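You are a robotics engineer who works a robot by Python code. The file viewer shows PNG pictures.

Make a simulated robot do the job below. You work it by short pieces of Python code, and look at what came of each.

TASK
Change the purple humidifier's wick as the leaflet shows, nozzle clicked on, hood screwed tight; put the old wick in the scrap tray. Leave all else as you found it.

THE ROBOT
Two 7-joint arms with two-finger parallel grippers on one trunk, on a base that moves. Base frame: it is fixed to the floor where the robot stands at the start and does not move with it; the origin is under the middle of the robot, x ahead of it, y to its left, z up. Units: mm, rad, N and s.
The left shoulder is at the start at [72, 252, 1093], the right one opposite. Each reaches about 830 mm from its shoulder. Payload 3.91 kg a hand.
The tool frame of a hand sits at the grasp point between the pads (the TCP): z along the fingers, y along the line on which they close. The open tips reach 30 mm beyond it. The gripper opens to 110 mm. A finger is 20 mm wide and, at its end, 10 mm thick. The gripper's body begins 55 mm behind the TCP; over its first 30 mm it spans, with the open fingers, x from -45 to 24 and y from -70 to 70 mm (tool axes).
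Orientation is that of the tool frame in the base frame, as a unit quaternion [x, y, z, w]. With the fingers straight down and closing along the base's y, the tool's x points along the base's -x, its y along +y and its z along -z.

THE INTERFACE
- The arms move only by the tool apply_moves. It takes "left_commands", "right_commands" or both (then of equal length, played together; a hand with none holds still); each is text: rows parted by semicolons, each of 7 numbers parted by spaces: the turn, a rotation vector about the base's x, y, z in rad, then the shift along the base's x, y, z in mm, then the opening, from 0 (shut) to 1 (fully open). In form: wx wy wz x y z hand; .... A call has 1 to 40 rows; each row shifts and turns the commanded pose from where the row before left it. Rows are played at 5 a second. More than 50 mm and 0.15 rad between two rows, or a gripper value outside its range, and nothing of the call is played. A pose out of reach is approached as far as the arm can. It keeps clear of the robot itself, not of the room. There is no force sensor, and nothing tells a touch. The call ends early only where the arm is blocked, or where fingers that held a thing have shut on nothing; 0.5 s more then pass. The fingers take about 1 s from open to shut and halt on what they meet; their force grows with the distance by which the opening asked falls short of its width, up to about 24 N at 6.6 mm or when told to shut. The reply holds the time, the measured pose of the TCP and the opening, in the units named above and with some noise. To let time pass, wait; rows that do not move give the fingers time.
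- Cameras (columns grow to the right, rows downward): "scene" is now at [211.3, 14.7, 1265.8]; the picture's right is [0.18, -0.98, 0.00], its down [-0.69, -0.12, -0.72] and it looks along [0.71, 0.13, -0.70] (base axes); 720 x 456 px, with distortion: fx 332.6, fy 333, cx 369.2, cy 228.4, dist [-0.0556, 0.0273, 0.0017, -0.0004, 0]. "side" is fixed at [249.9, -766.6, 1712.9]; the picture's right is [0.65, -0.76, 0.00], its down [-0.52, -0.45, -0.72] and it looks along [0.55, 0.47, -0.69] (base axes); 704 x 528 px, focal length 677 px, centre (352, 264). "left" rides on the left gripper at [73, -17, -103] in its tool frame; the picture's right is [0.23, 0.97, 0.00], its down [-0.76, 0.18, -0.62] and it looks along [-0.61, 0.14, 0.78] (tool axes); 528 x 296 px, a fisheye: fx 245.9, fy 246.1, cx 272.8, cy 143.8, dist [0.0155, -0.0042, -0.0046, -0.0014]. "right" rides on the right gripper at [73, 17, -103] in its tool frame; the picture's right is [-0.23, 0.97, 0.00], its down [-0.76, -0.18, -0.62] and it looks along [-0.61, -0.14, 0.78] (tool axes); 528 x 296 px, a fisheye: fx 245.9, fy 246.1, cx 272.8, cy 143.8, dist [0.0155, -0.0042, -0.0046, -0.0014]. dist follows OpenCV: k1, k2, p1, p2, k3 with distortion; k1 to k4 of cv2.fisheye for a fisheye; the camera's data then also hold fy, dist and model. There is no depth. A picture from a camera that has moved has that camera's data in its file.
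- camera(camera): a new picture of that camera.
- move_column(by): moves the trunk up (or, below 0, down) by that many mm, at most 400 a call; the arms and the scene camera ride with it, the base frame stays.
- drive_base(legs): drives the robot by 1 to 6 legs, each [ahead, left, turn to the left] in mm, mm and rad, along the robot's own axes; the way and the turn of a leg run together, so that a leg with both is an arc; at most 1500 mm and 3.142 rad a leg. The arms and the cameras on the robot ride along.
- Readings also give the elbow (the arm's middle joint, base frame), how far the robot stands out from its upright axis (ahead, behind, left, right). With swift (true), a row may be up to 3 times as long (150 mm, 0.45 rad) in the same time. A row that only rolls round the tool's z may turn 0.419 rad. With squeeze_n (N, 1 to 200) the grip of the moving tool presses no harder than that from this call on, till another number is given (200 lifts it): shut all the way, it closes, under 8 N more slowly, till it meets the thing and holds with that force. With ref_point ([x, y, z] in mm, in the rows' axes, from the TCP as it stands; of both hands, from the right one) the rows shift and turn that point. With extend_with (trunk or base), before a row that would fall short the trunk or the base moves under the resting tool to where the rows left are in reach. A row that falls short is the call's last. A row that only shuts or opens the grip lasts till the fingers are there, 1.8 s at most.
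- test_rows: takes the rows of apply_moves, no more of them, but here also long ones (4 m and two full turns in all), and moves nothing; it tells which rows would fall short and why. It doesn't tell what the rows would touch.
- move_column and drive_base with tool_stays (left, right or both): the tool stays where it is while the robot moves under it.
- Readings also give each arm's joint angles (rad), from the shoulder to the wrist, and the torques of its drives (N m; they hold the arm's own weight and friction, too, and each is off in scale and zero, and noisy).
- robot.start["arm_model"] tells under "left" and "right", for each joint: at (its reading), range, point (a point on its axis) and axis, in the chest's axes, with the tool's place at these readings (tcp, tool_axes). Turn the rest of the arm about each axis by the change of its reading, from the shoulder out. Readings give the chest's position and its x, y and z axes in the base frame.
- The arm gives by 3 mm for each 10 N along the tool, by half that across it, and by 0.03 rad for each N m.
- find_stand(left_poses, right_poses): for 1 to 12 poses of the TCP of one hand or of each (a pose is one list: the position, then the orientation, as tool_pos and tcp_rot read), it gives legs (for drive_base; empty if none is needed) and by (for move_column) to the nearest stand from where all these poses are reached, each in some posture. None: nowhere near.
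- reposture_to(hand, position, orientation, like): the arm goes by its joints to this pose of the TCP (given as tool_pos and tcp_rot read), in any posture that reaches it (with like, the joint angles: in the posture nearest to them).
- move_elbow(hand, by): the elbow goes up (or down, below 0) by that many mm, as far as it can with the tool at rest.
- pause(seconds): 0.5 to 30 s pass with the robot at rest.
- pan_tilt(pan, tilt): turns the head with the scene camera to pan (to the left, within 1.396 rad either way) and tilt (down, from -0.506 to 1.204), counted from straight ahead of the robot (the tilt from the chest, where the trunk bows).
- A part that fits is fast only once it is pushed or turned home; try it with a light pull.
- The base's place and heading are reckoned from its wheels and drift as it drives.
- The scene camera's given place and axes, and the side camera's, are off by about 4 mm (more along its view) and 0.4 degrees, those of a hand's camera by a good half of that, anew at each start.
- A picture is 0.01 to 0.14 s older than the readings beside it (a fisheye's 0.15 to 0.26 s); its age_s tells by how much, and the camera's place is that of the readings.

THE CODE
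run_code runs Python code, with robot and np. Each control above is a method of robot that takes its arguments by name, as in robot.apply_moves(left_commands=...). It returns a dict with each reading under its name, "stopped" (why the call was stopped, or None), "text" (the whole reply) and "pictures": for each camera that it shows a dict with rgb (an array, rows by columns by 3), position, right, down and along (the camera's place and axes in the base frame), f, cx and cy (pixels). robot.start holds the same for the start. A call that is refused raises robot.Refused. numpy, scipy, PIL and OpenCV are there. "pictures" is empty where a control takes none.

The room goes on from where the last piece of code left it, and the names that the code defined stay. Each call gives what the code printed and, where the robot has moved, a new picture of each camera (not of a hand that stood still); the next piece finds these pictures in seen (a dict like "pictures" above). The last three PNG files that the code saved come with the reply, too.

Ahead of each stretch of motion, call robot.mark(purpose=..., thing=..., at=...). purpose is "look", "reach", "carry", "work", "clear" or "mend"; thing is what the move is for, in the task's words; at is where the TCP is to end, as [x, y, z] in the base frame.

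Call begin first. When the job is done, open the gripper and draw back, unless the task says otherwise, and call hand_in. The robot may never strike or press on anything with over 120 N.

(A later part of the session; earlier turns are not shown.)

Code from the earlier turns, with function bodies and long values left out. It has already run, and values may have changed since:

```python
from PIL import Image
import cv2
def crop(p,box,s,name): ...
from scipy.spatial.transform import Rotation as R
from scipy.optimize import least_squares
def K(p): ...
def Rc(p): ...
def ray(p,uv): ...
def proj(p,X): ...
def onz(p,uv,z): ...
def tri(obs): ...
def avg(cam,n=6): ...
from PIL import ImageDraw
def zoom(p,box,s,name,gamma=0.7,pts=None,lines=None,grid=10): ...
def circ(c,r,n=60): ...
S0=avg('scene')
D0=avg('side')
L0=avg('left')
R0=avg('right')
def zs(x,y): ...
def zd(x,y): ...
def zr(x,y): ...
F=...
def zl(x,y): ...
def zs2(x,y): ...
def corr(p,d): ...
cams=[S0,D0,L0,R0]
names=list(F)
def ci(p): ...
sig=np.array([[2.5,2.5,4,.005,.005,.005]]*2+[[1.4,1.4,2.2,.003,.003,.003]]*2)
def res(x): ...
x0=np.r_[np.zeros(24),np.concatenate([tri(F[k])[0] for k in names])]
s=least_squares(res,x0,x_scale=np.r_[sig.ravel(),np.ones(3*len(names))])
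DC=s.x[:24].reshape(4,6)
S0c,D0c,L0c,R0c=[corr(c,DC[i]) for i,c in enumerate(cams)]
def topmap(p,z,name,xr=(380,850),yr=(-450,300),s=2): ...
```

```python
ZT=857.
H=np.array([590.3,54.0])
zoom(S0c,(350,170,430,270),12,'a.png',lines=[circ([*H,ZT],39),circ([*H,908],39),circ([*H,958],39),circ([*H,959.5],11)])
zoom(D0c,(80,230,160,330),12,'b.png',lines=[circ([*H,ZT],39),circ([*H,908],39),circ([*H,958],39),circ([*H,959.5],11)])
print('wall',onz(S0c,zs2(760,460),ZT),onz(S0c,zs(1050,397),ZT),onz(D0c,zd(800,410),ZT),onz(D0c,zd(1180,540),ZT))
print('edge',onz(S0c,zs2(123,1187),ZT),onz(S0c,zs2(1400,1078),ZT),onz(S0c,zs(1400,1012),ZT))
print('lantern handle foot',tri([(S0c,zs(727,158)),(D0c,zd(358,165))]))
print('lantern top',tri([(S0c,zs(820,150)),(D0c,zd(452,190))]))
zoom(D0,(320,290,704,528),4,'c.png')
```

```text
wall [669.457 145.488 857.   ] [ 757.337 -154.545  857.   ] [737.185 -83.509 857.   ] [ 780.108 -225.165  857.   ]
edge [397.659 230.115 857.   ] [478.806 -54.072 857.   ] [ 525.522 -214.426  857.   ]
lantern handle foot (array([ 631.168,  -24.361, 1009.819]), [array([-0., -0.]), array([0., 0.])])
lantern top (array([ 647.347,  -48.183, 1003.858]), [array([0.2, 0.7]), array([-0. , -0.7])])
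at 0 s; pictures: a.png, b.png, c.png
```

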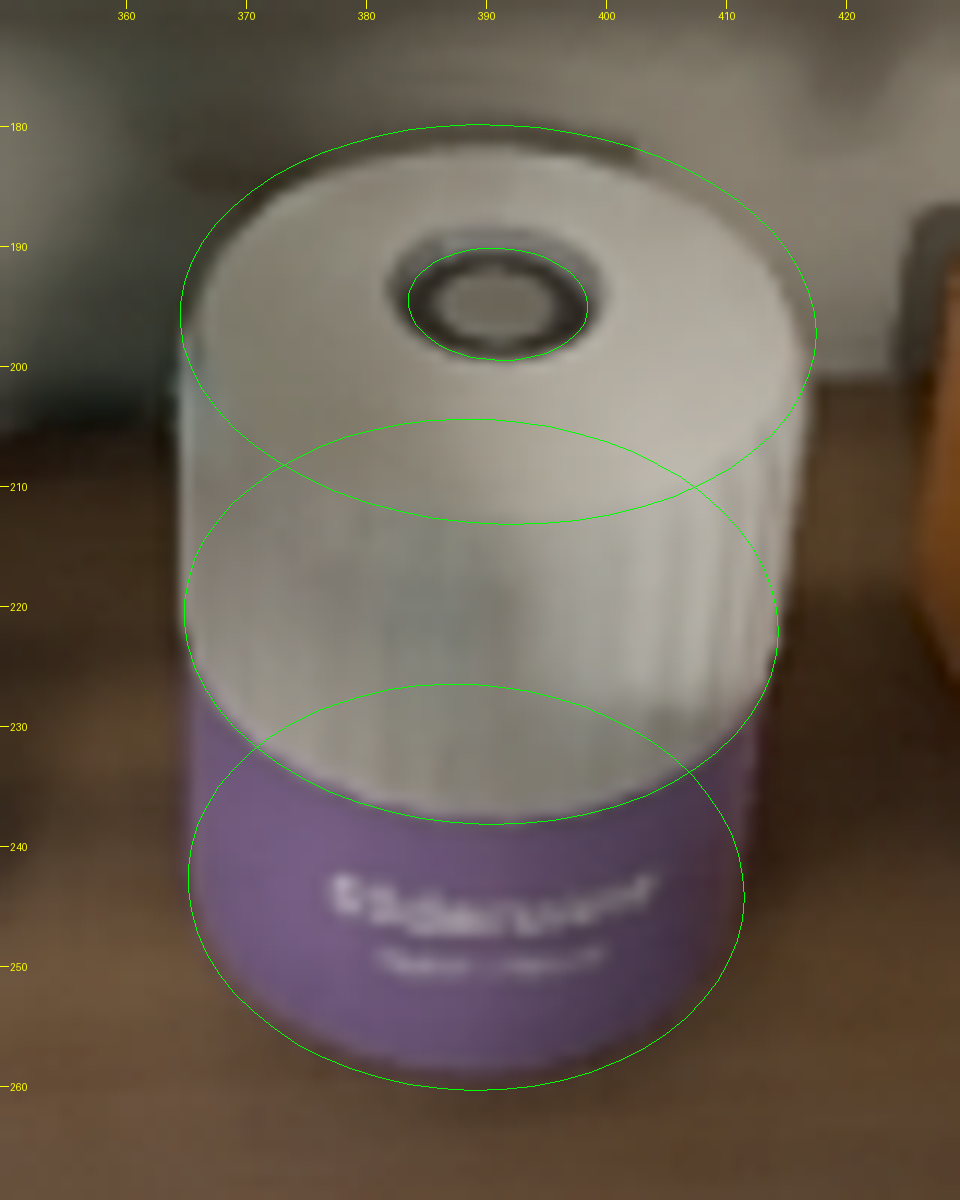

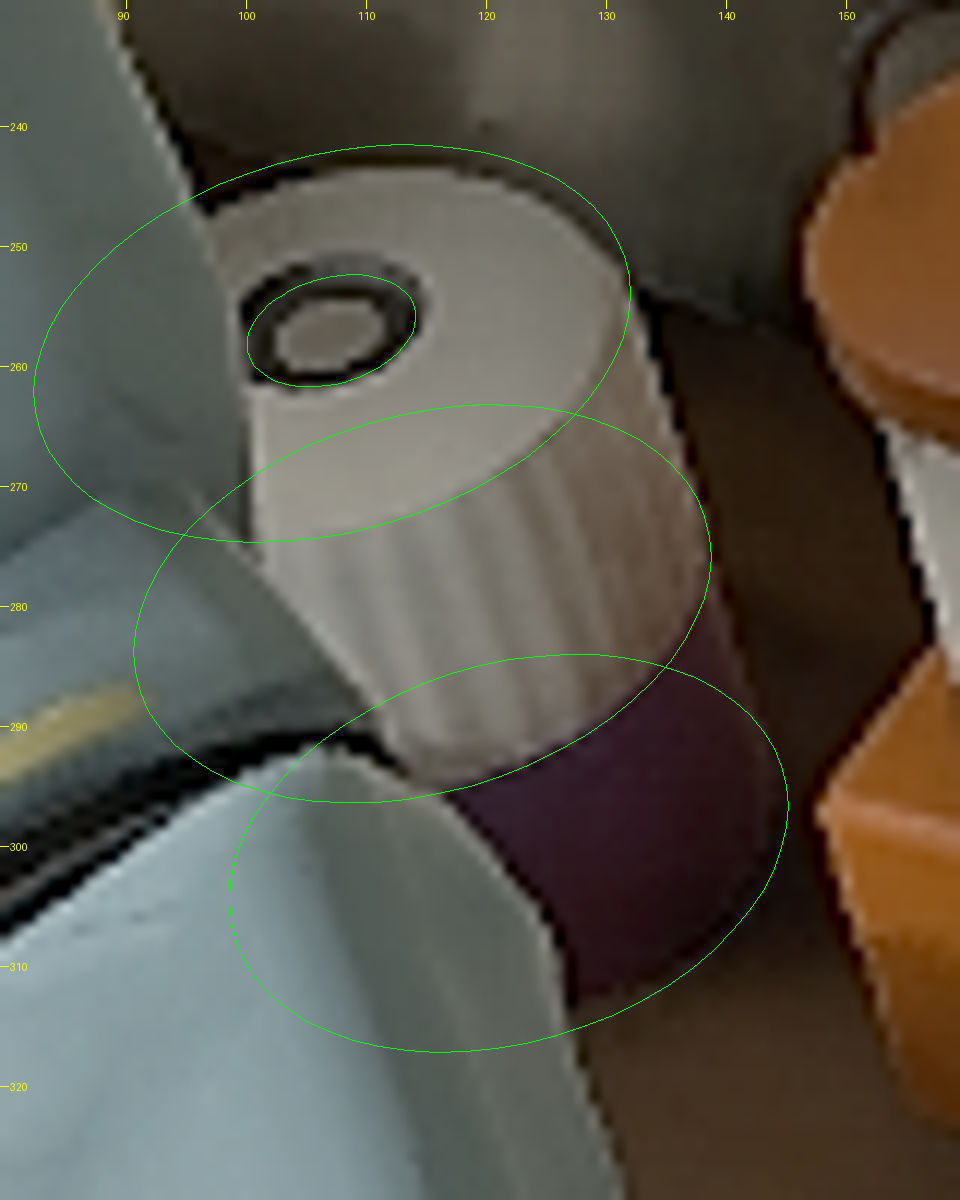

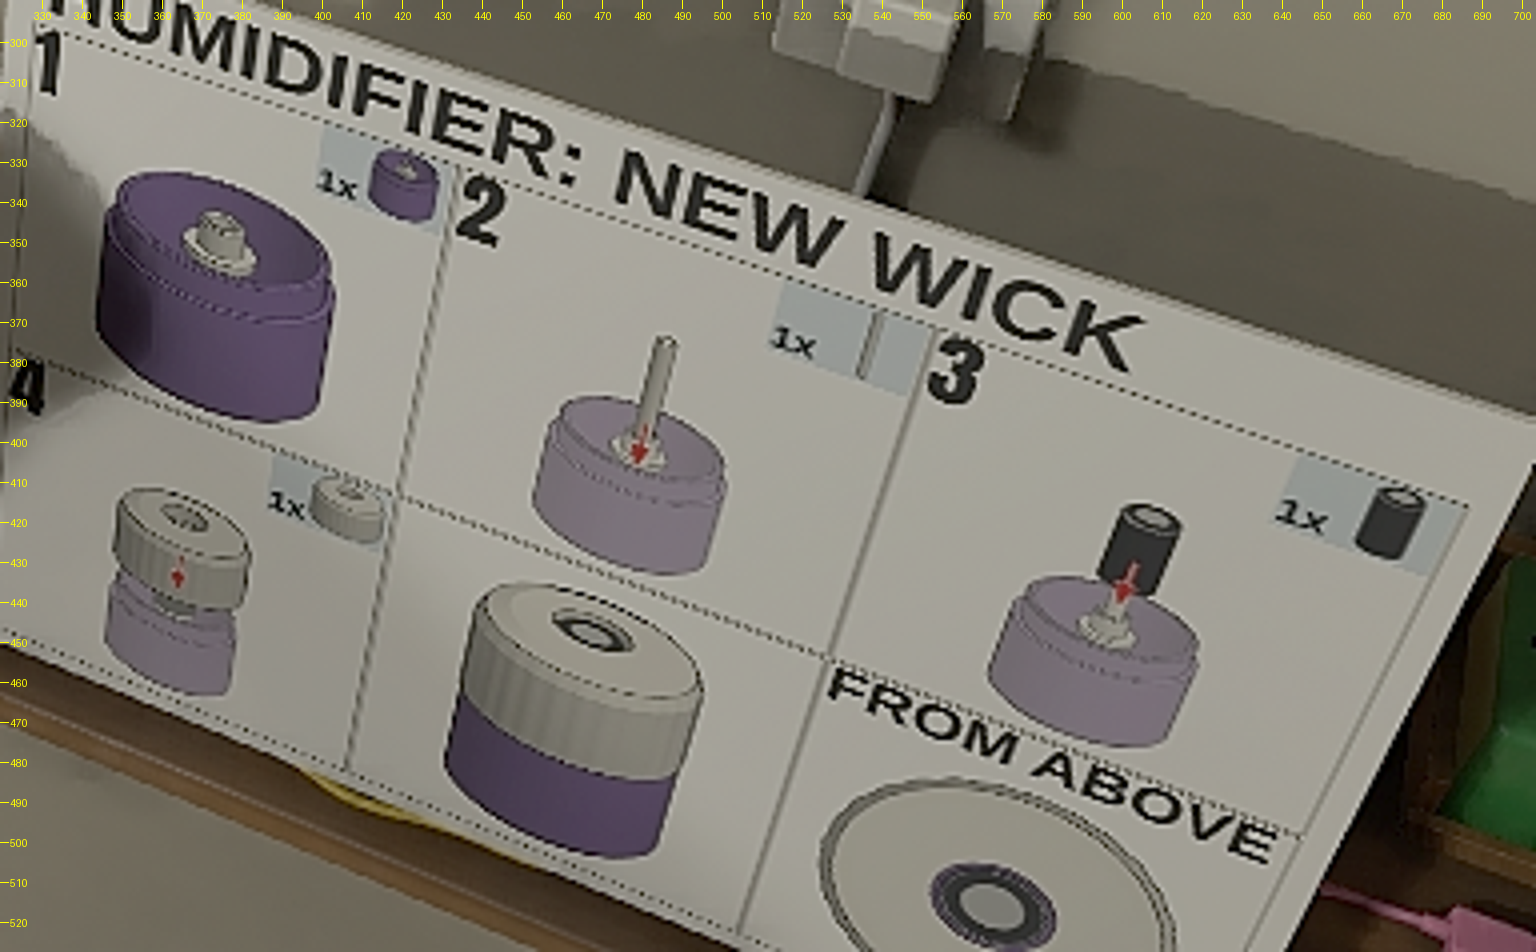

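```python
st=robot.camera(camera='scene')
print(st['text'])
st=robot.start
def pose(r,h): return np.array(r[h+'_tool_pos'],float),R.from_quat(r[h+'_tcp_rot'])
def boxl(p,Q,x,y,z):
    L=[]
    for zz in z: L.append([[x[0],y[0],zz],[x[1],y[0],zz],[x[1],y[1],zz],[x[0],y[1],zz],[x[0],y[0],zz]])
    for xx in x:
        for yy in y: L.append([[xx,yy,z[0]],[xx,yy,z[1]]])
    return [p+Q.apply(l) for l in L]
ls=[];pts=[]
for h,sg in(('left',-1),('right',1)):
    p,Q=pose(st,h); ls+=boxl(p,Q,(-45,24),(-70,70),(-55,-85))+boxl(p,Q,(-10,10),(55,65),(30,-55))+boxl(p,Q,(-10,10),(-55,-65),(30,-55)); pts.append(p+Q.apply([73,17*sg,-103]))
zoom(S0c,(0,0,720,300),2.2,'a.png',lines=ls,pts=pts,grid=50,gamma=.55)
zoom(D0c,(0,100,300,528),3,'b.png',lines=ls,pts=pts,grid=50)
src=np.float32([[320+x/4,290+y/4] for x,y in [(35,25),(1470,508),(1303,836),(346,770)]])
dst=np.float32([[20,20],[1520,20],[1520,520],[520,1020]])
Hh=cv2.getPerspectiveTransform(src,dst)
Image.fromarray(cv2.warpPerspective((255*(D0['rgb']/255.)**.6).astype(np.uint8),Hh,(1540,1040),flags=cv2.INTER_CUBIC)).save('c.png')
```

```text
taken
at 0 s; pictures: a.png, b.png, c.png
```

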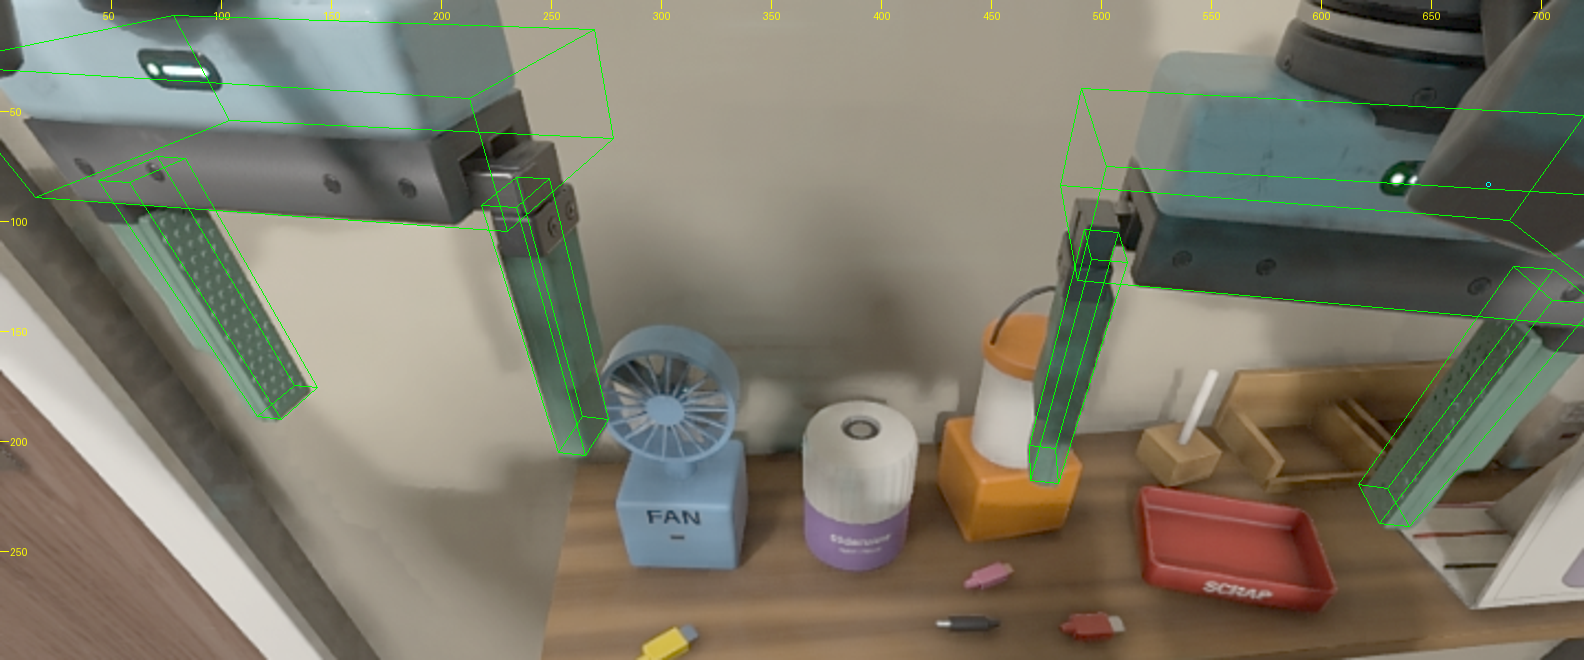

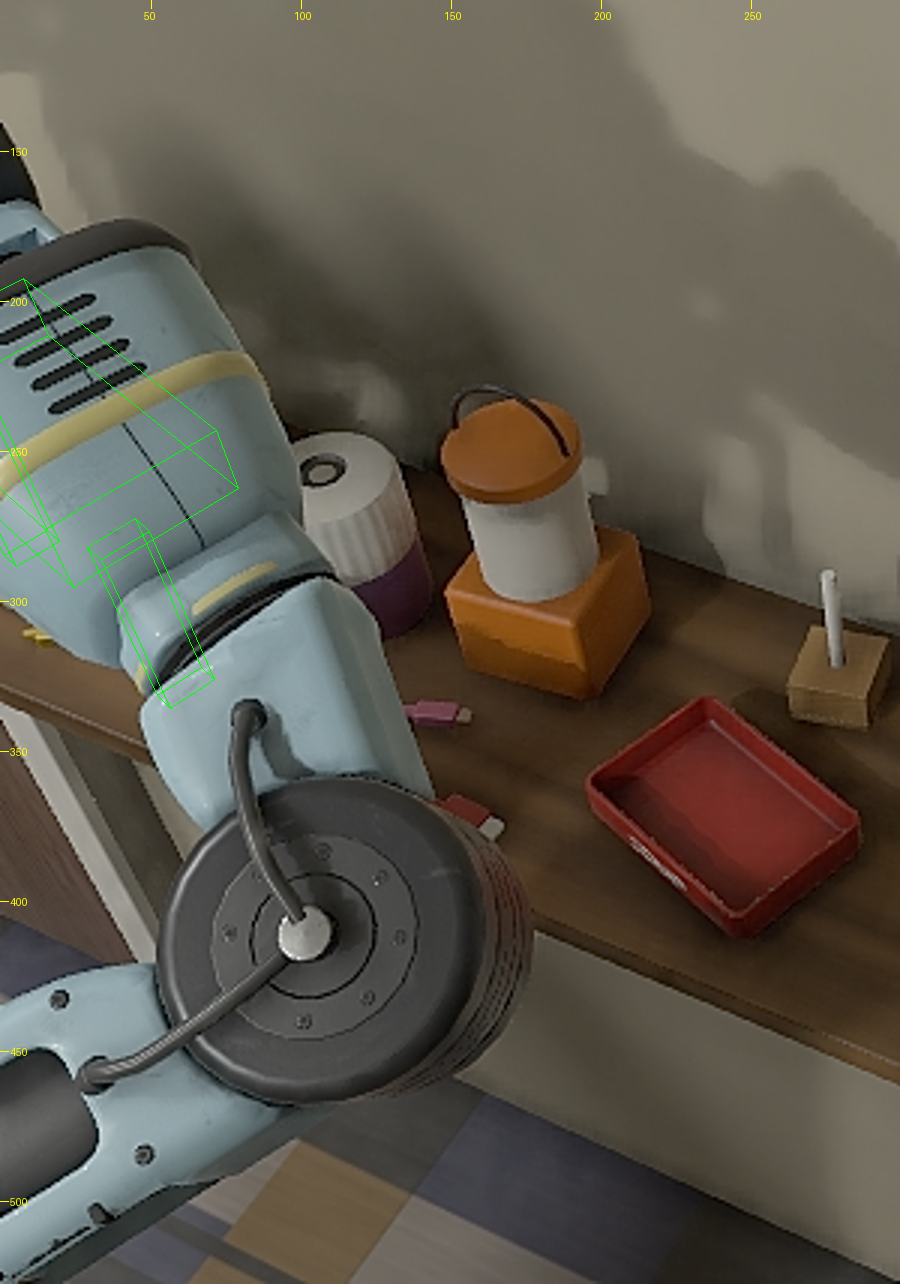

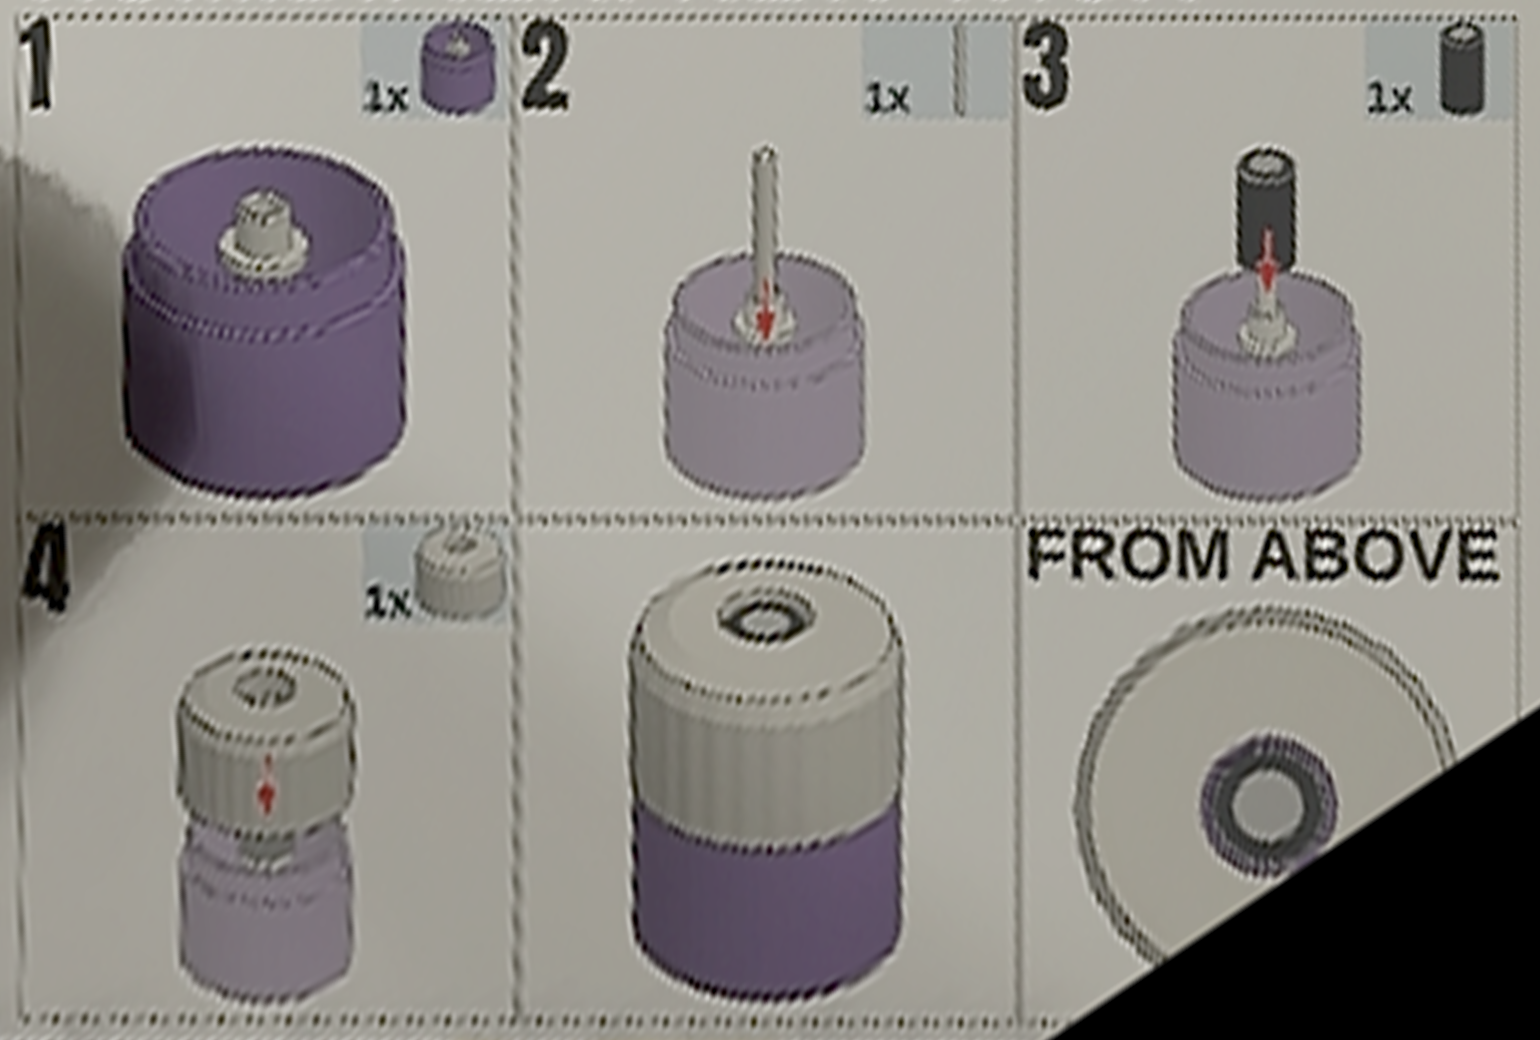

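```python
rad=np.radians
A16=rad(16.2); U=np.array([np.cos(A16),np.sin(A16),0]); V=np.array([-np.sin(A16),np.cos(A16),0]); Z=np.array([0,0,1.])
Qd=R.from_quat([0,1,0,0])
def Rz(a): return R.from_rotvec([0,0,rad(a)])
def Ry(a): return R.from_rotvec([0,rad(a),0])
def down(az,tilt=0): return Rz(az-180)*Ry(-tilt)*Qd   # camera at azimuth az; body leans to az by tilt
def sideQ(head,pitch,roll=180): return Rz(head)*Ry(-(90-pitch))*Qd*Rz(roll)
cmd={h:[*pose(st,h),1.0] for h in('left','right')}
def ease(t,a=0.2):
    t=np.clip(t,0,1); v=1/(1-a)
    return v*t*t/(2*a) if t<a else (1-v*(1-t)**2/(2*a) if t>1-a else v*(t-a/2))
def bez(P,s):
    P=[np.array(p,float) for p in P]
    while len(P)>1: P=[a*(1-s)+b*s for a,b in zip(P[:-1],P[1:])]
    return P[0]
def torows(h,traj):
    p,Q,g=cmd[h]; out=[]
    for p2,Q2,g2 in traj:
        w=(Q2*Q.inv()).as_rotvec(); d=np.array(p2)-p
        out.append('%.5f %.5f %.5f %.3f %.3f %.3f %.4f'%(*w,*d,g2)); p,Q=np.array(p2),Q2
    return '; '.join(out)
def pad(L,Rr):
    n=max(len(L or []),len(Rr or []))
    return [None if t is None else list(t)+[t[-1]]*(n-len(t)) for t in (L,Rr)]
def kw(L,Rr):
    L,Rr=pad(L,Rr); k={}
    if L: k['left_commands']=torows('left',L)
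    if Rr: k['right_commands']=torows('right',Rr)
    return k
def test(L=None,Rr=None):
    r=robot.test_rows(**kw(L,Rr)); print(r['text']); return r
LOG=[]
def show(r):
    for h in('left','right'):
        p,Q=pose(r,h)
        print(h,p,'err',p-cmd[h][0],'rot',(Q*cmd[h][1].inv()).as_rotvec(),'open',r[h+'_opening'],'\n   q',r[h+'_joint angles'],'tq',r[h+'_joint torques'])
    print('t',r['time_s'],'stopped',r['stopped'],'chest',r['chest position'])
def go(L=None,Rr=None,**k):
    global last
    r=robot.apply_moves(**kw(L,Rr),**k); last=r; LOG.append(r)
    if L: cmd['left']=[np.array(L[-1][0],float),L[-1][1],L[-1][2]]
    if Rr: cmd['right']=[np.array(Rr[-1][0],float),Rr[-1][1],Rr[-1][2]]
    show(r)
    if r['stopped']: print(r['text'])
    return r
W=498*U-100*V; print('work place',W, 'orig u,v',H@U[:2],H@V[:2])
QL=sideQ(10,5); PL=W+890*Z-QL.apply([0,0,15]); print(PL)
n=38
def Ltraj(sg):
    p0=cmd['left'][0]; p1=PL-QL.apply([0,0,35])+10*Z
    T=[]
    for i in range(1,n+1):
        s=ease(i/n,.2)
        T.append((bez([p0,p0+[0,-20,-120],p1+[-45,20,30],p1],s),Rz(10*s)*Ry(-85*s)*Qd*Rz(sg*180*s),1.0))
    return T
TR=[]
for i in range(1,n+1):
    s=ease(i/n,.12); p0=cmd['right'][0]
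    TR.append((bez([p0,[480,-10,1115],[570,45,1110],[*H,1020]],s),down(180-275*s),1-0.07*s))
for sg in(1,-1): r=test(Ltraj(sg),TR)
print(r.keys())
```

```text
work place [506.125  42.908   0.   ] orig u,v 581.9268823812179 -112.8325908684021
[491.409  40.313 891.307]
left hand would fall short: row 30, 31, 32, 33, 34, 35 (row 30: the arm would meet the robot's body; short by 6.0 mm and 0.105 rad; another posture of the arm reaches the last pose; with extend_with the robot looks for a place from which the rows are in reach)
every row is in reach
dict_keys(['stopped', 'text', 'every row is in reach', 'pictures'])
at 0 s; pictures: scene, side
```

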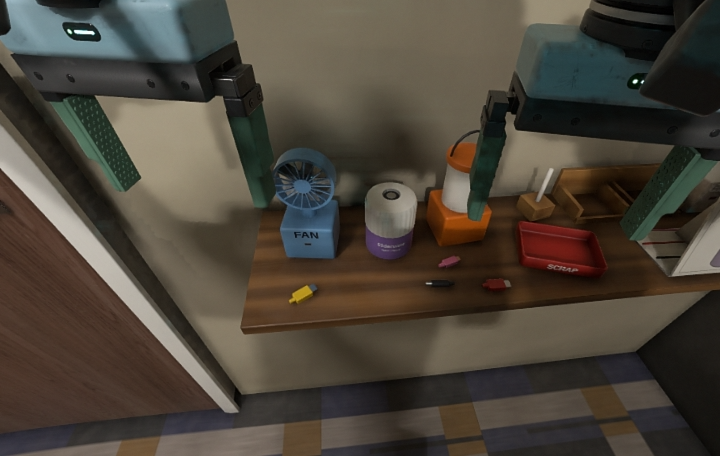

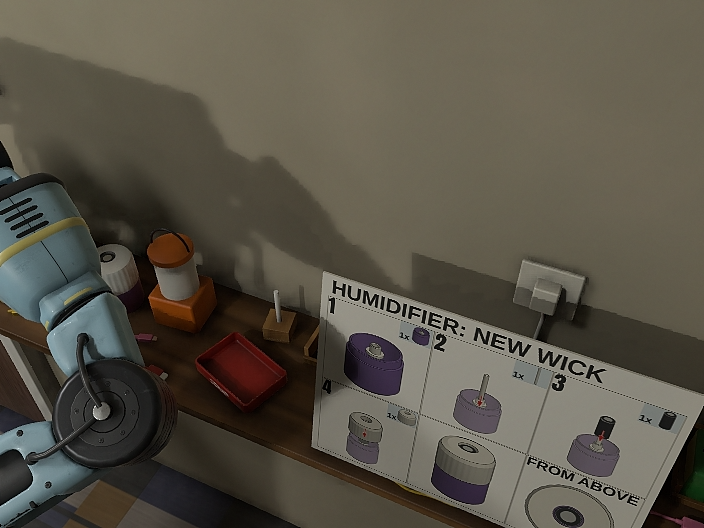

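```python
TL=Ltraj(-1)
idx=[5,11,17,23,29,33,37]
L1=[TL[i] for i in idx]+[(PL,QL,1.0)]
R1=[TR[i] for i in idx]+[(np.r_[H,954],down(-95),.93),(np.r_[H,962],down(-95),.7),(W+962*Z,down(-95),.7),(W+954*Z,down(-95),.7)]
R2=R1+[(W+954*Z,down(a),.9) for a in(-20,50,120,180,200,210,220,230)]
test(L1,R2)
WK=np.array([719.3,-201.7,945])
test(None,[(np.array([600,-200,1050.]),down(190,15),.3),(WK+[0,0,50],down(196,15),.3),(WK,down(196,15),.3),(WK+[0,0,80],down(196,15),.3),(np.array([520,-100,1040.]),down(160,15),.3),(W+1040*Z,down(130,15),.3),(W+950*Z,down(130,15),.3)])
test(None,[(np.array([570,-110,1000.]),down(180),.3),(np.array([570,-110,900.]),down(180),.3),(np.array([618,-220,1000.]),down(150),.3),(np.array([618,-220,950.]),down(150),.3)])
```

```text
left hand would fall short: row 7 (row 7: the arm would meet the robot's body; short by 6.0 mm and 0.105 rad; another posture of the arm reaches the last pose; with extend_with the robot looks for a place from which the rows are in reach)
right hand would fall short: row 15, 16, 17, 18, 19 (row 15: the arm would meet the other arm; short by 0.0 mm and 0.489 rad; another posture of the arm reaches the last pose; with extend_with the robot looks for a place from which the rows are in reach)
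every row is in reach
every row is in reach
at 0 s; pictures: scene, side
```

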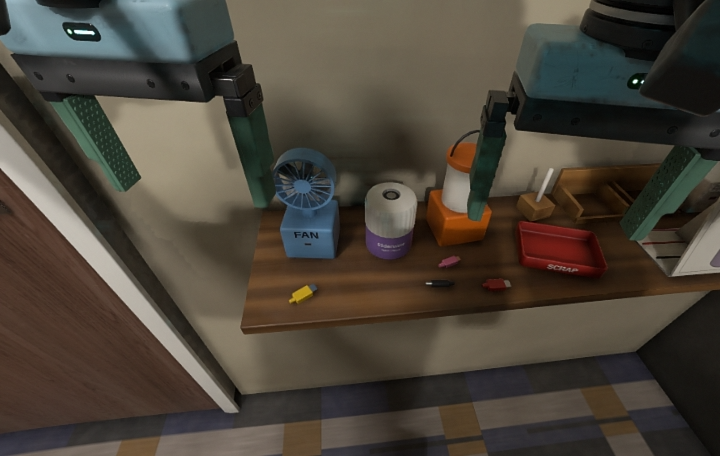

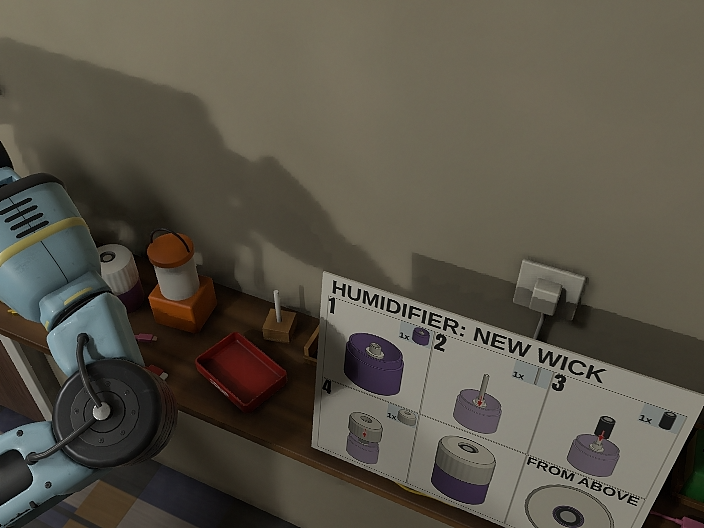

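```python
def mkL(head,pitch,z,back,n=38,W=W,pre=30):
    QL=sideQ(head,pitch); PL=W+z*Z-QL.apply([0,0,back])
    p0=cmd['left'][0]; p1=PL-QL.apply([0,0,pre])+5*Z
    T=[]
    for i in range(1,n+1):
        s=ease(i/n,.2)
        T.append((bez([p0,p0+[20,-10,-120],p1+[-20,30,30],p1],s),Rz(head*s)*Ry(-(90-pitch)*s)*Qd*Rz(-180*s),1.0))
    return T,PL,QL
for head,pitch,z,back,zr_,g in [(10,3,884,15,962,.87),(5,3,884,15,962,.87),(0,3,884,18,962,.87),(5,3,884,15,954,.87),(5,3,884,10,958,.87),(5,3,884,10,964,.87)]:
    T,PL,QL=mkL(head,pitch,z,back)
    L1=[T[i] for i in idx]+[(PL,QL,1.0)]
    R1=[TR[i] for i in idx]+[(np.r_[H,zr_],down(-95),.93),(np.r_[H,zr_+8],down(-95),.7),(W+(zr_+8)*Z,down(-95),.7),(W+zr_*Z,down(-95),.7)]
    R2=R1+[(W+zr_*Z,down(a),g) for a in(-20,50,120,180,200,210,220,230,240,250)]
    print(head,pitch,z,back,zr_,g); test(L1,R2)
```

```text
10 3 884 15 962 0.87
left hand would fall short: row 7, 8 (row 7: the arm would meet the robot's body; short by 7.0 mm and 0.14 rad; another posture of the arm reaches the last pose; with extend_with the robot looks for a place from which the rows are in reach)
right hand would fall short: row 15, 16, 17, 18, 19, 20, 21 (row 15: the arm would meet the other arm; short by 0.0 mm and 0.524 rad; another posture of the arm reaches the last pose; with extend_with the robot looks for a place from which the rows are in reach)
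5 3 884 15 962 0.87
left hand would fall short: row 7 (row 7: the arm would meet the robot's body; short by 2.0 mm and 0.052 rad; another posture of the arm reaches the last pose; with extend_with the robot looks for a place from which the rows are in reach)
right hand would fall short: row 15, 16, 17, 18, 19, 20, 21 (row 15: the arm would meet the other arm; short by 0.0 mm and 0.436 rad; another posture of the arm reaches the last pose; with extend_with the robot looks for a place from which the rows are in reach)
0 3 884 18 962 0.87
left hand would fall short: row 4 (row 4: joint 4 at its end (1 is at the shoulder); short by 45.0 mm and 0.506 rad; another posture of the arm reaches the last pose; with extend_with the robot looks for a place from which the rows are in reach)
5 3 884 15 954 0.87
left hand would fall short: row 7 (row 7: the arm would meet the robot's body; short by 2.0 mm and 0.052 rad; another posture of the arm reaches the last pose; with extend_with the robot looks for a place from which the rows are in reach)
right hand would fall short: row 15, 16, 17, 18, 19, 20, 21 (row 15: the arm would meet the other arm; short by 0.0 mm and 0.454 rad; another posture of the arm reaches the last pose; with extend_with the robot looks for a place from which the rows are in reach)
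5 3 884 10 958 0.87
right hand would fall short: row 15, 16, 17, 18, 19, 20, 21 (row 15: the arm would meet the other arm; short by 0.0 mm and 0.489 rad; another posture of the arm reaches the last pose; with extend_with the robot looks for a place from which the rows are in reach)
5 3 884 10 964 0.87
right hand would fall short: row 15, 16, 17, 18, 19, 20, 21 (row 15: the arm would meet the other arm; short by 0.0 mm and 0.471 rad; another posture of the arm reaches the last pose; with extend_with the robot looks for a place from which the rows are in reach)
at 0 s; pictures: scene, side
```

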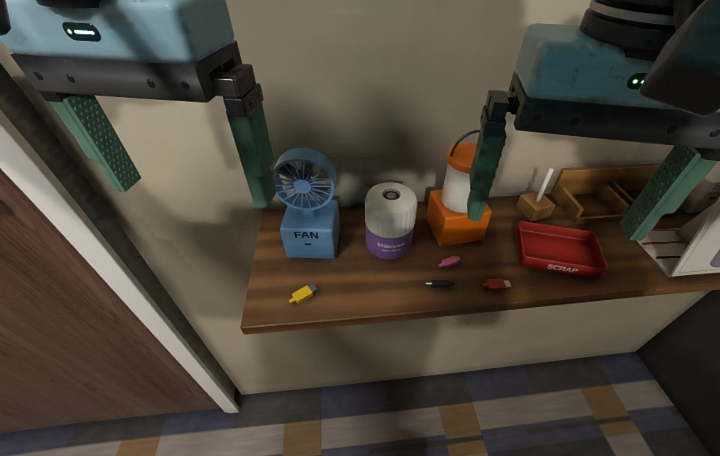

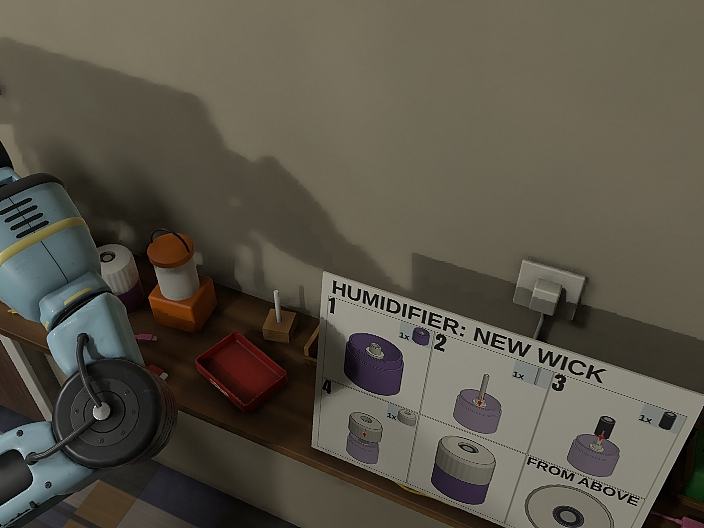

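```python
AM=robot.start['arm_model']
def chest(r): return np.array(r['chest position'],float),np.array(r['chest axes'],float).T
def fk(h,q,r=None):
    m=AM[h]; cp,CR=chest(r or st)
    Rm=np.eye(3);t=np.zeros(3);pts=[];axs=[]
    for i in range(7):
        a=np.array(m['axis'][i]);a=a/np.linalg.norm(a);p=np.array(m['point'][i])
        pts.append(cp+CR@(Rm@p+t));axs.append(CR@Rm@a)
        Ri=R.from_rotvec(a*(q[i]-m['at'][i])).as_matrix()
        t=Rm@(p-Ri@p)+t;Rm=Rm@Ri
    return cp+CR@(Rm@np.array(m['tcp'])+t),R.from_matrix(CR@Rm@np.array(m['tool_axes']).T),np.array(pts),np.array(axs)
for h in('left','right'):
    p,Q,pts,_=fk(h,st[h+'_joint angles']);print(p,Q.as_quat(),pts[3])
def ik(h,p,Q,q0,ez=None):
    lo,hi=np.array(AM[h]['range']).T
    def f(q):
        a,b,pts,_=fk(h,q)
        return np.r_[a-p,200*(b*Q.inv()).as_rotvec(),0.1*(pts[3][2]-ez) if ez else 0,0.05*(q-q0)]
    s=least_squares(f,np.clip(q0,lo+1e-3,hi-1e-3),bounds=(lo,hi));return s.x,np.linalg.norm(s.fun[:6])
QL=sideQ(8,4); PL=W+887*Z-QL.apply([0,0,13])
q0=np.array(st['left_joint angles'])
rng=np.random.default_rng(0);lo,hi=np.array(AM['left']['range']).T
for ez in(800,860,920,1000):
    sols=[]
    for k in range(8):
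        q,e=ik('left',PL,QL,rng.uniform(lo,hi),ez)
        if e<.5 and not any(np.abs(q-s_).max()<.1 for s_ in sols): sols.append(q);print(ez,q,fk('left',q)[2][3])
```

```text
[ 388.216  191.4   1135.317] [ 0.  1. -0. -0.] [ 322.388  456.466 1181.342]
[ 422.822  -90.115 1117.388] [ 0.  1. -0. -0.] [ 378.909 -361.703 1167.862]
800 [ 0.307 -0.401 -0.552  2.049  1.901  0.65   0.653] [ 31.475 108.272 794.5  ]
800 [ 0.979  0.211 -1.16   2.048 -0.93  -1.528 -1.993] [227.497 295.554 799.996]
860 [ 0.306 -0.401 -0.552  2.049  1.901  0.65   0.653] [ 31.331 108.272 794.52 ]
920 [ 0.306 -0.401 -0.552  2.049  1.901  0.649  0.653] [ 31.186 108.271 794.54 ]
920 [ 0.306 -0.401 -0.552  2.049 -1.241 -0.65  -2.489] [ 31.291 108.267 794.527]
920 [ 1.555  0.29  -1.709  2.049  2.622  1.936  1.605] [350.607 319.529 919.999]
at 0 s; pictures: none, as the robot has not moved
```

```python
PLpre=PL-QL.apply([0,0,45])+15*Z
for ez in(780,800,830):
    qL,e=ik('left',PLpre,QL,np.array([0.979,0.211,-1.16,2.048,-0.93,-1.528,-1.993]),ez);print(ez,qL,e,PLpre)
    for s in np.linspace(0,1,11):
        p,Q,pts,_=fk('left',q0+(qL-q0)*s)
        a=cmd['left'][0];d=(PLpre-a)/np.linalg.norm(PLpre-a)
        print(round(s,1),p.round(),Q.apply([0,0,1]).round(2),'elbow',pts[3].round(),'dev',np.linalg.norm(np.cross(p-a,d)).round(),'u',(p@U).round())
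for az in(-95,-100,200,230):
  for P_ in (np.r_[H,955],W+955*Z):
    for ez in(1100,1180):
        q,e=ik('right',P_,down(az),np.r_[st['right_joint angles'][:6],2.5 if az<0 else -2.5],ez);print(az,q,round(e,2),fk('right',q)[2][3].round())
```

```text
780 [ 0.844  0.145 -1.142  2.164 -1.054 -1.534 -2.134] 2.7993053484167215e-06 [448.83   34.856 906.046]
0.0 [ 388.  191. 1135.] [-0. -0. -1.] elbow [ 322.  456. 1181.] dev 1.0 u 426.0
0.1 [ 390.  107. 1094.] [-0.12 -0.32 -0.94] elbow [ 345.  440. 1143.] dev 49.0 u 404.0
0.2 [ 381.   29. 1074.] [-0.23 -0.61 -0.76] elbow [ 360.  424. 1101.] dev 106.0 u 374.0
0.3 [ 373.  -35. 1074.] [-0.29 -0.84 -0.47] elbow [ 367.  406. 1055.] dev 161.0 u 349.0
0.4 [ 375.  -79. 1087.] [-0.25 -0.96 -0.13] elbow [ 366.  389. 1007.] dev 203.0 u 338.0
0.5 [ 390. -101. 1102.] [-0.09 -0.97  0.2 ] elbow [355. 370. 959.] dev 226.0 u 346.0
0.6 [ 417. -100. 1106.] [ 0.16 -0.88  0.45] elbow [337. 352. 914.] dev 225.0 u 373.0
0.7 [ 449.  -81. 1089.] [ 0.47 -0.69  0.55] elbow [309. 332. 871.] dev 200.0 u 409.0
0.8 [ 473.  -47. 1047.] [ 0.76 -0.43  0.48] elbow [275. 313. 834.] dev 152.0 u 441.0
0.9 [477.  -6. 982.] [ 0.96 -0.14  0.25] elbow [234. 294. 803.] dev 85.0 u 456.0
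1.0 [449.  35. 906.] [ 0.99  0.14 -0.07] elbow [188. 274. 780.] dev 0.0 u 441.0
800 [ 0.99   0.201 -1.263  2.164 -0.976 -1.676 -2.046] 3.2658178450717005e-06 [448.83   34.856 906.046]
0.0 [ 388.  191. 1135.] [-0. -0. -1.] elbow [ 322.  456. 1181.] dev 1.0 u 426.0
0.1 [ 389.  106. 1096.] [-0.11 -0.33 -0.94] elbow [ 343.  442. 1147.] dev 50.0 u 404.0
0.2 [ 382.   28. 1078.] [-0.22 -0.62 -0.75] elbow [ 358.  427. 1108.] dev 108.0 u 375.0
0.3 [ 377.  -35. 1080.] [-0.27 -0.85 -0.46] elbow [ 366.  411. 1067.] dev 163.0 u 352.0
0.4 [ 381.  -78. 1093.] [-0.22 -0.97 -0.12] elbow [ 367.  395. 1024.] dev 204.0 u 344.0
0.5 [ 398.  -99. 1106.] [-0.06 -0.98  0.2 ] elbow [361. 378. 980.] dev 226.0 u 355.0
0.6 [ 427.  -99. 1107.] [ 0.2  -0.88  0.43] elbow [348. 361. 937.] dev 224.0 u 382.0
0.7 [ 457.  -79. 1087.] [ 0.5  -0.69  0.52] elbow [327. 344. 897.] dev 198.0 u 417.0
0.8 [ 479.  -47. 1043.] [ 0.78 -0.44  0.45] elbow [300. 327. 860.] dev 151.0 u 447.0
0.9 [479.  -6. 979.] [ 0.96 -0.15  0.23] elbow [267. 309. 827.] dev 84.0 u 459.0
1.0 [449.  35. 906.] [ 0.99  0.14 -0.07] elbow [229. 291. 800.] dev 0.0 u 441.0
830 [ 1.163  0.241 -1.408  2.164 -0.871 -1.824 -1.932] 5.6604145455668274e-06 [448.83   34.856 906.046]
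0.0 [ 388.  191. 1135.] [-0. -0. -1.] elbow [ 322.  456. 1181.] dev 1.0 u 426.0
0.1 [ 389.  105. 1098.] [-0.11 -0.34 -0.94] elbow [ 341.  443. 1151.] dev 53.0 u 402.0
0.2 [ 382.   27. 1083.] [-0.21 -0.63 -0.74] elbow [ 356.  429. 1117.] dev 112.0 u 374.0
0.3 [ 378.  -36. 1086.] [-0.25 -0.85 -0.46] elbow [ 365.  414. 1081.] dev 166.0 u 353.0
0.4 [ 385.  -79. 1099.] [-0.19 -0.97 -0.12] elbow [ 369.  399. 1043.] dev 207.0 u 348.0
0.5 [ 405. -100. 1111.] [-0.02 -0.98  0.18] elbow [ 367.  384. 1004.] dev 228.0 u 361.0
0.6 [ 435.  -99. 1108.] [ 0.24 -0.89  0.4 ] elbow [359. 368. 965.] dev 225.0 u 390.0
0.7 [ 465.  -81. 1085.] [ 0.53 -0.7   0.48] elbow [345. 352. 928.] dev 199.0 u 424.0
0.8 [ 485.  -48. 1039.] [ 0.8  -0.44  0.4 ] elbow [326. 336. 892.] dev 152.0 u 452.0
0.9 [482.  -8. 976.] [ 0.97 -0.15  0.2 ] elbow [302. 320. 859.] dev 84.0 u 461.0
1.0 [449.  35. 906.] [ 0.99  0.14 -0.07] elbow [272. 304. 830.] dev 0.0 u 441.0
-95 [ 2.102 -0.112 -1.368  0.893 -1.697  1.73   2.653] 0.0 [ 400. -185. 1100.]
-95 [ 2.41  -0.15  -2.02   0.893 -1.014  1.405  2.583] 0.0 [ 386. -175. 1180.]
-95 [ 2.107  0.073 -1.422  1.411 -1.587  1.719  2.995] 0.0 [ 407. -246. 1100.]
-95 [ 2.382  0.063 -1.789  1.411 -1.257  1.427  2.952] 0.0 [ 395. -243. 1180.]
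-100 [ 2.102 -0.112 -1.368  0.893 -1.697  1.73   2.741] 0.0 [ 400. -185. 1100.]
-100 [ 2.41  -0.15  -2.02   0.893 -1.014  1.405  2.67 ] 0.0 [ 386. -175. 1180.]
-100 [ 1.853 -0.019 -1.07   1.394 -1.93   2.007  3.002] 3.77 [ 398. -219. 1026.]
-100 [ 2.456  0.042 -1.89   1.406 -1.157  1.35   3.002] 0.95 [ 389. -237. 1201.]
200 [ 2.102 -0.112 -1.368  0.893 -1.697  1.73  -2.495] 0.0 [ 400. -185. 1100.]
200 [ 2.41  -0.15  -2.02   0.893 -1.014  1.405 -2.566] 0.0 [ 386. -175. 1180.]
200 [ 2.107  0.073 -1.422  1.41  -1.587  1.719 -2.154] 0.0 [ 407. -246. 1100.]
200 [ 2.382  0.063 -1.789  1.41  -1.257  1.427 -2.197] 0.0 [ 395. -243. 1180.]
230 [ 2.126 -0.101 -1.42   0.909 -1.644  1.7   -3.002] 1.72 [ 400. -188. 1106.]
230 [ 2.272 -0.095 -1.716  0.923 -1.343  1.542 -3.002] 3.2 [ 397. -190. 1145.]
230 [ 2.107  0.073 -1.422  1.41  -1.587  1.719 -2.677] 0.0 [ 407. -246. 1100.]
230 [ 2.382  0.063 -1.789  1.411 -1.257  1.427 -2.721] 0.0 [ 395. -243. 1180.]
at 0 s; pictures: none, as the robot has not moved
```

```python
def simik(h,T,q):
    lo,hi=np.array(AM[h]['range']).T;q=np.array(q,float);out=[]
    for p,Q,g in T:
        for it in range(12):
            a,b,pts,ax=fk(h,q)
            e=np.r_[(p-a)/1000,0.3*(Q*b.inv()).as_rotvec()]
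            J=np.r_[np.cross(ax,a-pts).T/1000,0.3*ax.T]
            dq=J.T@np.linalg.solve(J@J.T+1e-4*np.eye(6),e*0.5)
            q=np.clip(q+dq,lo,hi)
        out.append(q.copy())
    return np.array(out)
qs=simik('left',Ltraj(-1),q0);print('old',qs[-1],fk('left',qs[-1])[2][3])
from scipy.spatial.transform import Slerp
def qbez(Qs,s):
    Qs=list(Qs)
    while len(Qs)>1: Qs=[R.from_rotvec((b*a.inv()).as_rotvec()*s)*a for a,b in zip(Qs[:-1],Qs[1:])]
    return Qs[0]
TR=[]
for i in range(1,n+1):
    s=ease(i/n,.12); p0=cmd['right'][0]
    TR.append((bez([p0,[480,-10,1115],[570,45,1110],[*H,1020]],s),down(180-265*s),1-0.07*s))
def mkL2(hm,pm,wm):
    Q0=cmd['left'][1];w0=cmd['left'][0]-Q0.apply([0,0,190]);w1=PLpre-QL.apply([0,0,190]);T=[]
    for i in range(1,n+1):
        s=ease(i/n,.2);Q=qbez([Q0,sideQ(hm,pm),QL],s)
        T.append((bez([w0,wm,w1],s)+Q.apply([0,0,190]),Q,1.0))
    return T
idx=list(range(1,38,2))
zr_=957
R1=[TR[i] for i in idx]+[(np.r_[H,zr_],down(-85),.93),(np.r_[H,zr_+8],down(-85),.7),(W+(zr_+8)*Z,down(-85),.7),(W+zr_*Z,down(-85),.7)]
R2=R1+[(W+zr_*Z,down(a),.87) for a in(-20,50,120,180,200,210,220,230,240)]
for hm,pm,wm in [(-70,0,[300,200,1000]),(-70,-25,[300,200,1000]),(-90,-20,[300,230,1000]),(-80,-30,[300,250,950]),(-50,0,[300,250,950])]:
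    T=mkL2(hm,pm,wm);qs=simik('left',T,q0)
    print(hm,pm,wm,qs[-1],fk('left',qs[-1])[2][3],'maxstep',np.abs(np.diff(qs,axis=0)).max(),'min|j6|',np.abs(qs[:,5]).min())
    test([T[i] for i in idx]+[(PL,QL,1.0)],R2)
```

```text
old [ 2.398 -0.253 -2.403  2.124 -2.494  2.007  2.754] [ 382.234  149.956 1165.299]
-70 0 [300, 200, 1000] [-0.276 -0.401 -0.496  2.241 -2.862  0.141 -1.193] [-125.866  109.619  865.396] maxstep 0.3584429756050636 min|j6| 0.14079192921761238
left hand would fall short: row 13, 14, 15, 16, 17, 18, 19, 20, 21, 22, 23, 24, 25, 26, 27, 28, 29, 30, 31, 32 (row 13: the arm would meet the robot's body; short by 23.0 mm and 0.227 rad; another posture of the arm reaches the last pose; with extend_with the robot looks for a place from which the rows are in reach)
-70 -25 [300, 200, 1000] [-0.276 -0.401 -0.496  2.241 -2.862  0.141 -1.193] [-125.863  109.619  865.393] maxstep 0.27088664844478916 min|j6| 0.1408019071243086
left hand would fall short: row 13, 14, 15, 16, 17, 18, 19, 20, 21, 22, 23, 24, 25, 26, 27, 28, 29, 30, 31, 32 (row 13: the arm would meet the robot's body; short by 19.0 mm and 0.14 rad; another posture of the arm reaches the last pose; with extend_with the robot looks for a place from which the rows are in reach)
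-90 -20 [300, 230, 1000] [-0.276 -0.401 -0.496  2.241 -2.862  0.141 -1.193] [-125.875  109.618  865.405] maxstep 0.30208423955567354 min|j6| 0.1408318823995407
left hand would fall short: row 14, 15, 16, 17, 18, 19, 20, 21, 22, 23, 24, 25, 26, 27, 28, 29, 30, 31, 32 (row 14: the arm would meet the robot's body; short by 28.0 mm and 0.209 rad; another posture of the arm reaches the last pose; with extend_with the robot looks for a place from which the rows are in reach)
-80 -30 [300, 250, 950] [-0.276 -0.401 -0.496  2.241 -2.862  0.141 -1.193] [-125.866  109.619  865.396] maxstep 0.34633740969564597 min|j6| 0.14083410756963968
left hand would fall short: row 14, 15, 16, 17, 18, 19, 20, 21, 22, 23, 24, 25, 26, 27, 28, 29, 30, 31, 32 (row 14: the arm would meet the robot's body; short by 24.0 mm and 0.192 rad; another posture of the arm reaches the last pose; with extend_with the robot looks for a place from which the rows are in reach)
-50 0 [300, 250, 950] [-0.276 -0.401 -0.496  2.241 -2.862  0.141 -1.193] [-125.855  109.619  865.386] maxstep 0.2980514790793321 min|j6| 0.14078995778771142
left hand would fall short: row 12, 13, 14, 15, 16, 17, 18, 19, 20, 21, 22, 23, 24, 25, 26, 27, 28, 29, 30, 31, 32 (row 12: the arm would meet the robot's body; short by 7.0 mm and 0.07 rad; another posture of the arm reaches the last pose; with extend_with the robot looks for a place from which the rows are in reach)
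at 0 s; pictures: scene, side
```

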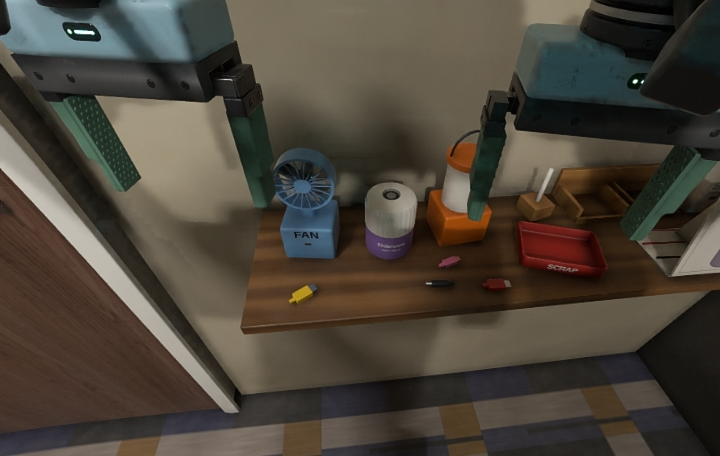

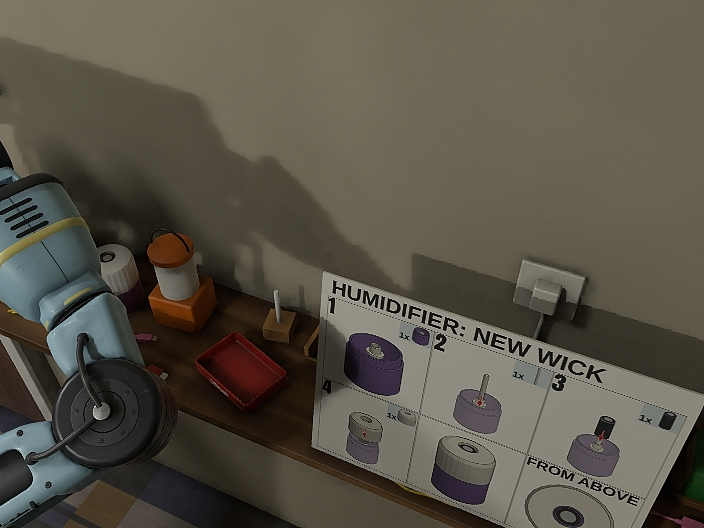

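```python
qL,e=ik('left',PLpre,QL,np.array([0.979,0.211,-1.16,2.048,-0.93,-1.528,-1.993]),795)
qm=np.array([1.55,0.42,-1.2,2.0,-1.35,0.8,-1.85])
T=[]
for i in range(1,n+1):
    s=ease(i/n,.25);p,Q,_,_=fk('left',q0+(qm-q0)*s);T.append((p,Q,1.0))
qs=simik('left',T,q0);print(qs[-1],T[-1][0],T[-1][1].apply([0,0,1]))
def jpath(qa,qb,h='left'):
    a=fk(h,qa)[0];b=fk(h,qb)[0];d=(b-a)/np.linalg.norm(b-a)
    for s in np.linspace(0,1,11):
        p,Q,pts,_=fk(h,qa+(qb-qa)*s)
        C=p+Q.apply([[x,y,z] for x,z in((10,30),(-10,30),(-45,-55),(24,-55)) for y in(-70,70)])
        k=np.argmax(C@U)
        print(round(s,1),p.round(),Q.apply([0,0,1]).round(2),'elbow',pts[3].round(),'dev',np.linalg.norm(np.cross(p-a,d)).round(),'max u',(C@U).max().round(),'z',C[k,2].round())
jpath(qs[-1],qL);jpath(qm,qL)
TL=T
test(TL,TR)
```

```text
[ 1.53   0.413 -1.178  2.    -1.366  0.82  -1.844] [362.052 -95.705 953.15 ] [-0.298 -0.892 -0.341]
0.0 [362. -96. 953.] [-0.3  -0.89 -0.34] elbow [345. 361. 932.] dev 0.0 max u 396.0 z 1018.0
0.1 [ 362. -118.  981.] [-0.23 -0.97 -0.11] elbow [337. 354. 916.] dev 24.0 max u 398.0 z 1034.0
0.2 [ 370. -130. 1007.] [-0.11 -0.99  0.11] elbow [328. 347. 899.] dev 52.0 max u 407.0 z 1044.0
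0.3 [ 384. -131. 1029.] [ 0.04 -0.95  0.3 ] elbow [318. 339. 883.] dev 78.0 max u 421.0 z 1047.0
0.4 [ 404. -123. 1043.] [ 0.23 -0.87  0.43] elbow [307. 332. 868.] dev 100.0 max u 435.0 z 1040.0
0.5 [ 426. -106. 1046.] [ 0.43 -0.75  0.51] elbow [295. 325. 854.] dev 113.0 max u 448.0 z 1024.0
0.6 [ 447.  -83. 1037.] [ 0.63 -0.59  0.51] elbow [281. 317. 840.] dev 116.0 max u 473.0 z 1069.0
0.7 [ 463.  -55. 1016.] [ 0.8  -0.41  0.44] elbow [267. 310. 827.] dev 106.0 max u 495.0 z 1035.0
0.8 [470. -25. 986.] [ 0.92 -0.23  0.31] elbow [252. 303. 816.] dev 83.0 max u 505.0 z 991.0
0.9 [466.   6. 948.] [ 0.99 -0.04  0.13] elbow [236. 295. 805.] dev 47.0 max u 500.0 z 943.0
1.0 [449.  35. 906.] [ 0.99  0.14 -0.07] elbow [220. 288. 795.] dev 0.0 max u 481.0 z 914.0
0.0 [362. -96. 953.] [-0.3  -0.89 -0.34] elbow [347. 363. 938.] dev 0.0 max u 396.0 z 1018.0
0.1 [ 362. -119.  980.] [-0.23 -0.97 -0.11] elbow [339. 356. 920.] dev 24.0 max u 399.0 z 1033.0
0.2 [ 370. -130. 1007.] [-0.11 -0.99  0.11] elbow [331. 348. 903.] dev 51.0 max u 407.0 z 1043.0
0.3 [ 385. -132. 1028.] [ 0.05 -0.96  0.29] elbow [320. 341. 887.] dev 77.0 max u 421.0 z 1046.0
0.4 [ 404. -123. 1042.] [ 0.23 -0.87  0.43] elbow [309. 333. 871.] dev 99.0 max u 435.0 z 1039.0
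0.5 [ 426. -107. 1045.] [ 0.43 -0.75  0.5 ] elbow [297. 326. 856.] dev 113.0 max u 448.0 z 1023.0
0.6 [ 447.  -83. 1036.] [ 0.63 -0.59  0.5 ] elbow [283. 318. 842.] dev 115.0 max u 473.0 z 1068.0
0.7 [ 463.  -56. 1016.] [ 0.8  -0.42  0.43] elbow [269. 311. 829.] dev 105.0 max u 495.0 z 1034.0
0.8 [470. -25. 985.] [ 0.92 -0.23  0.31] elbow [253. 303. 816.] dev 82.0 max u 505.0 z 991.0
0.9 [466.   5. 947.] [ 0.99 -0.04  0.13] elbow [237. 295. 805.] dev 46.0 max u 500.0 z 942.0
1.0 [449.  35. 906.] [ 0.99  0.14 -0.07] elbow [220. 288. 795.] dev 0.0 max u 481.0 z 914.0
every row is in reach
at 0 s; pictures: scene, side
```

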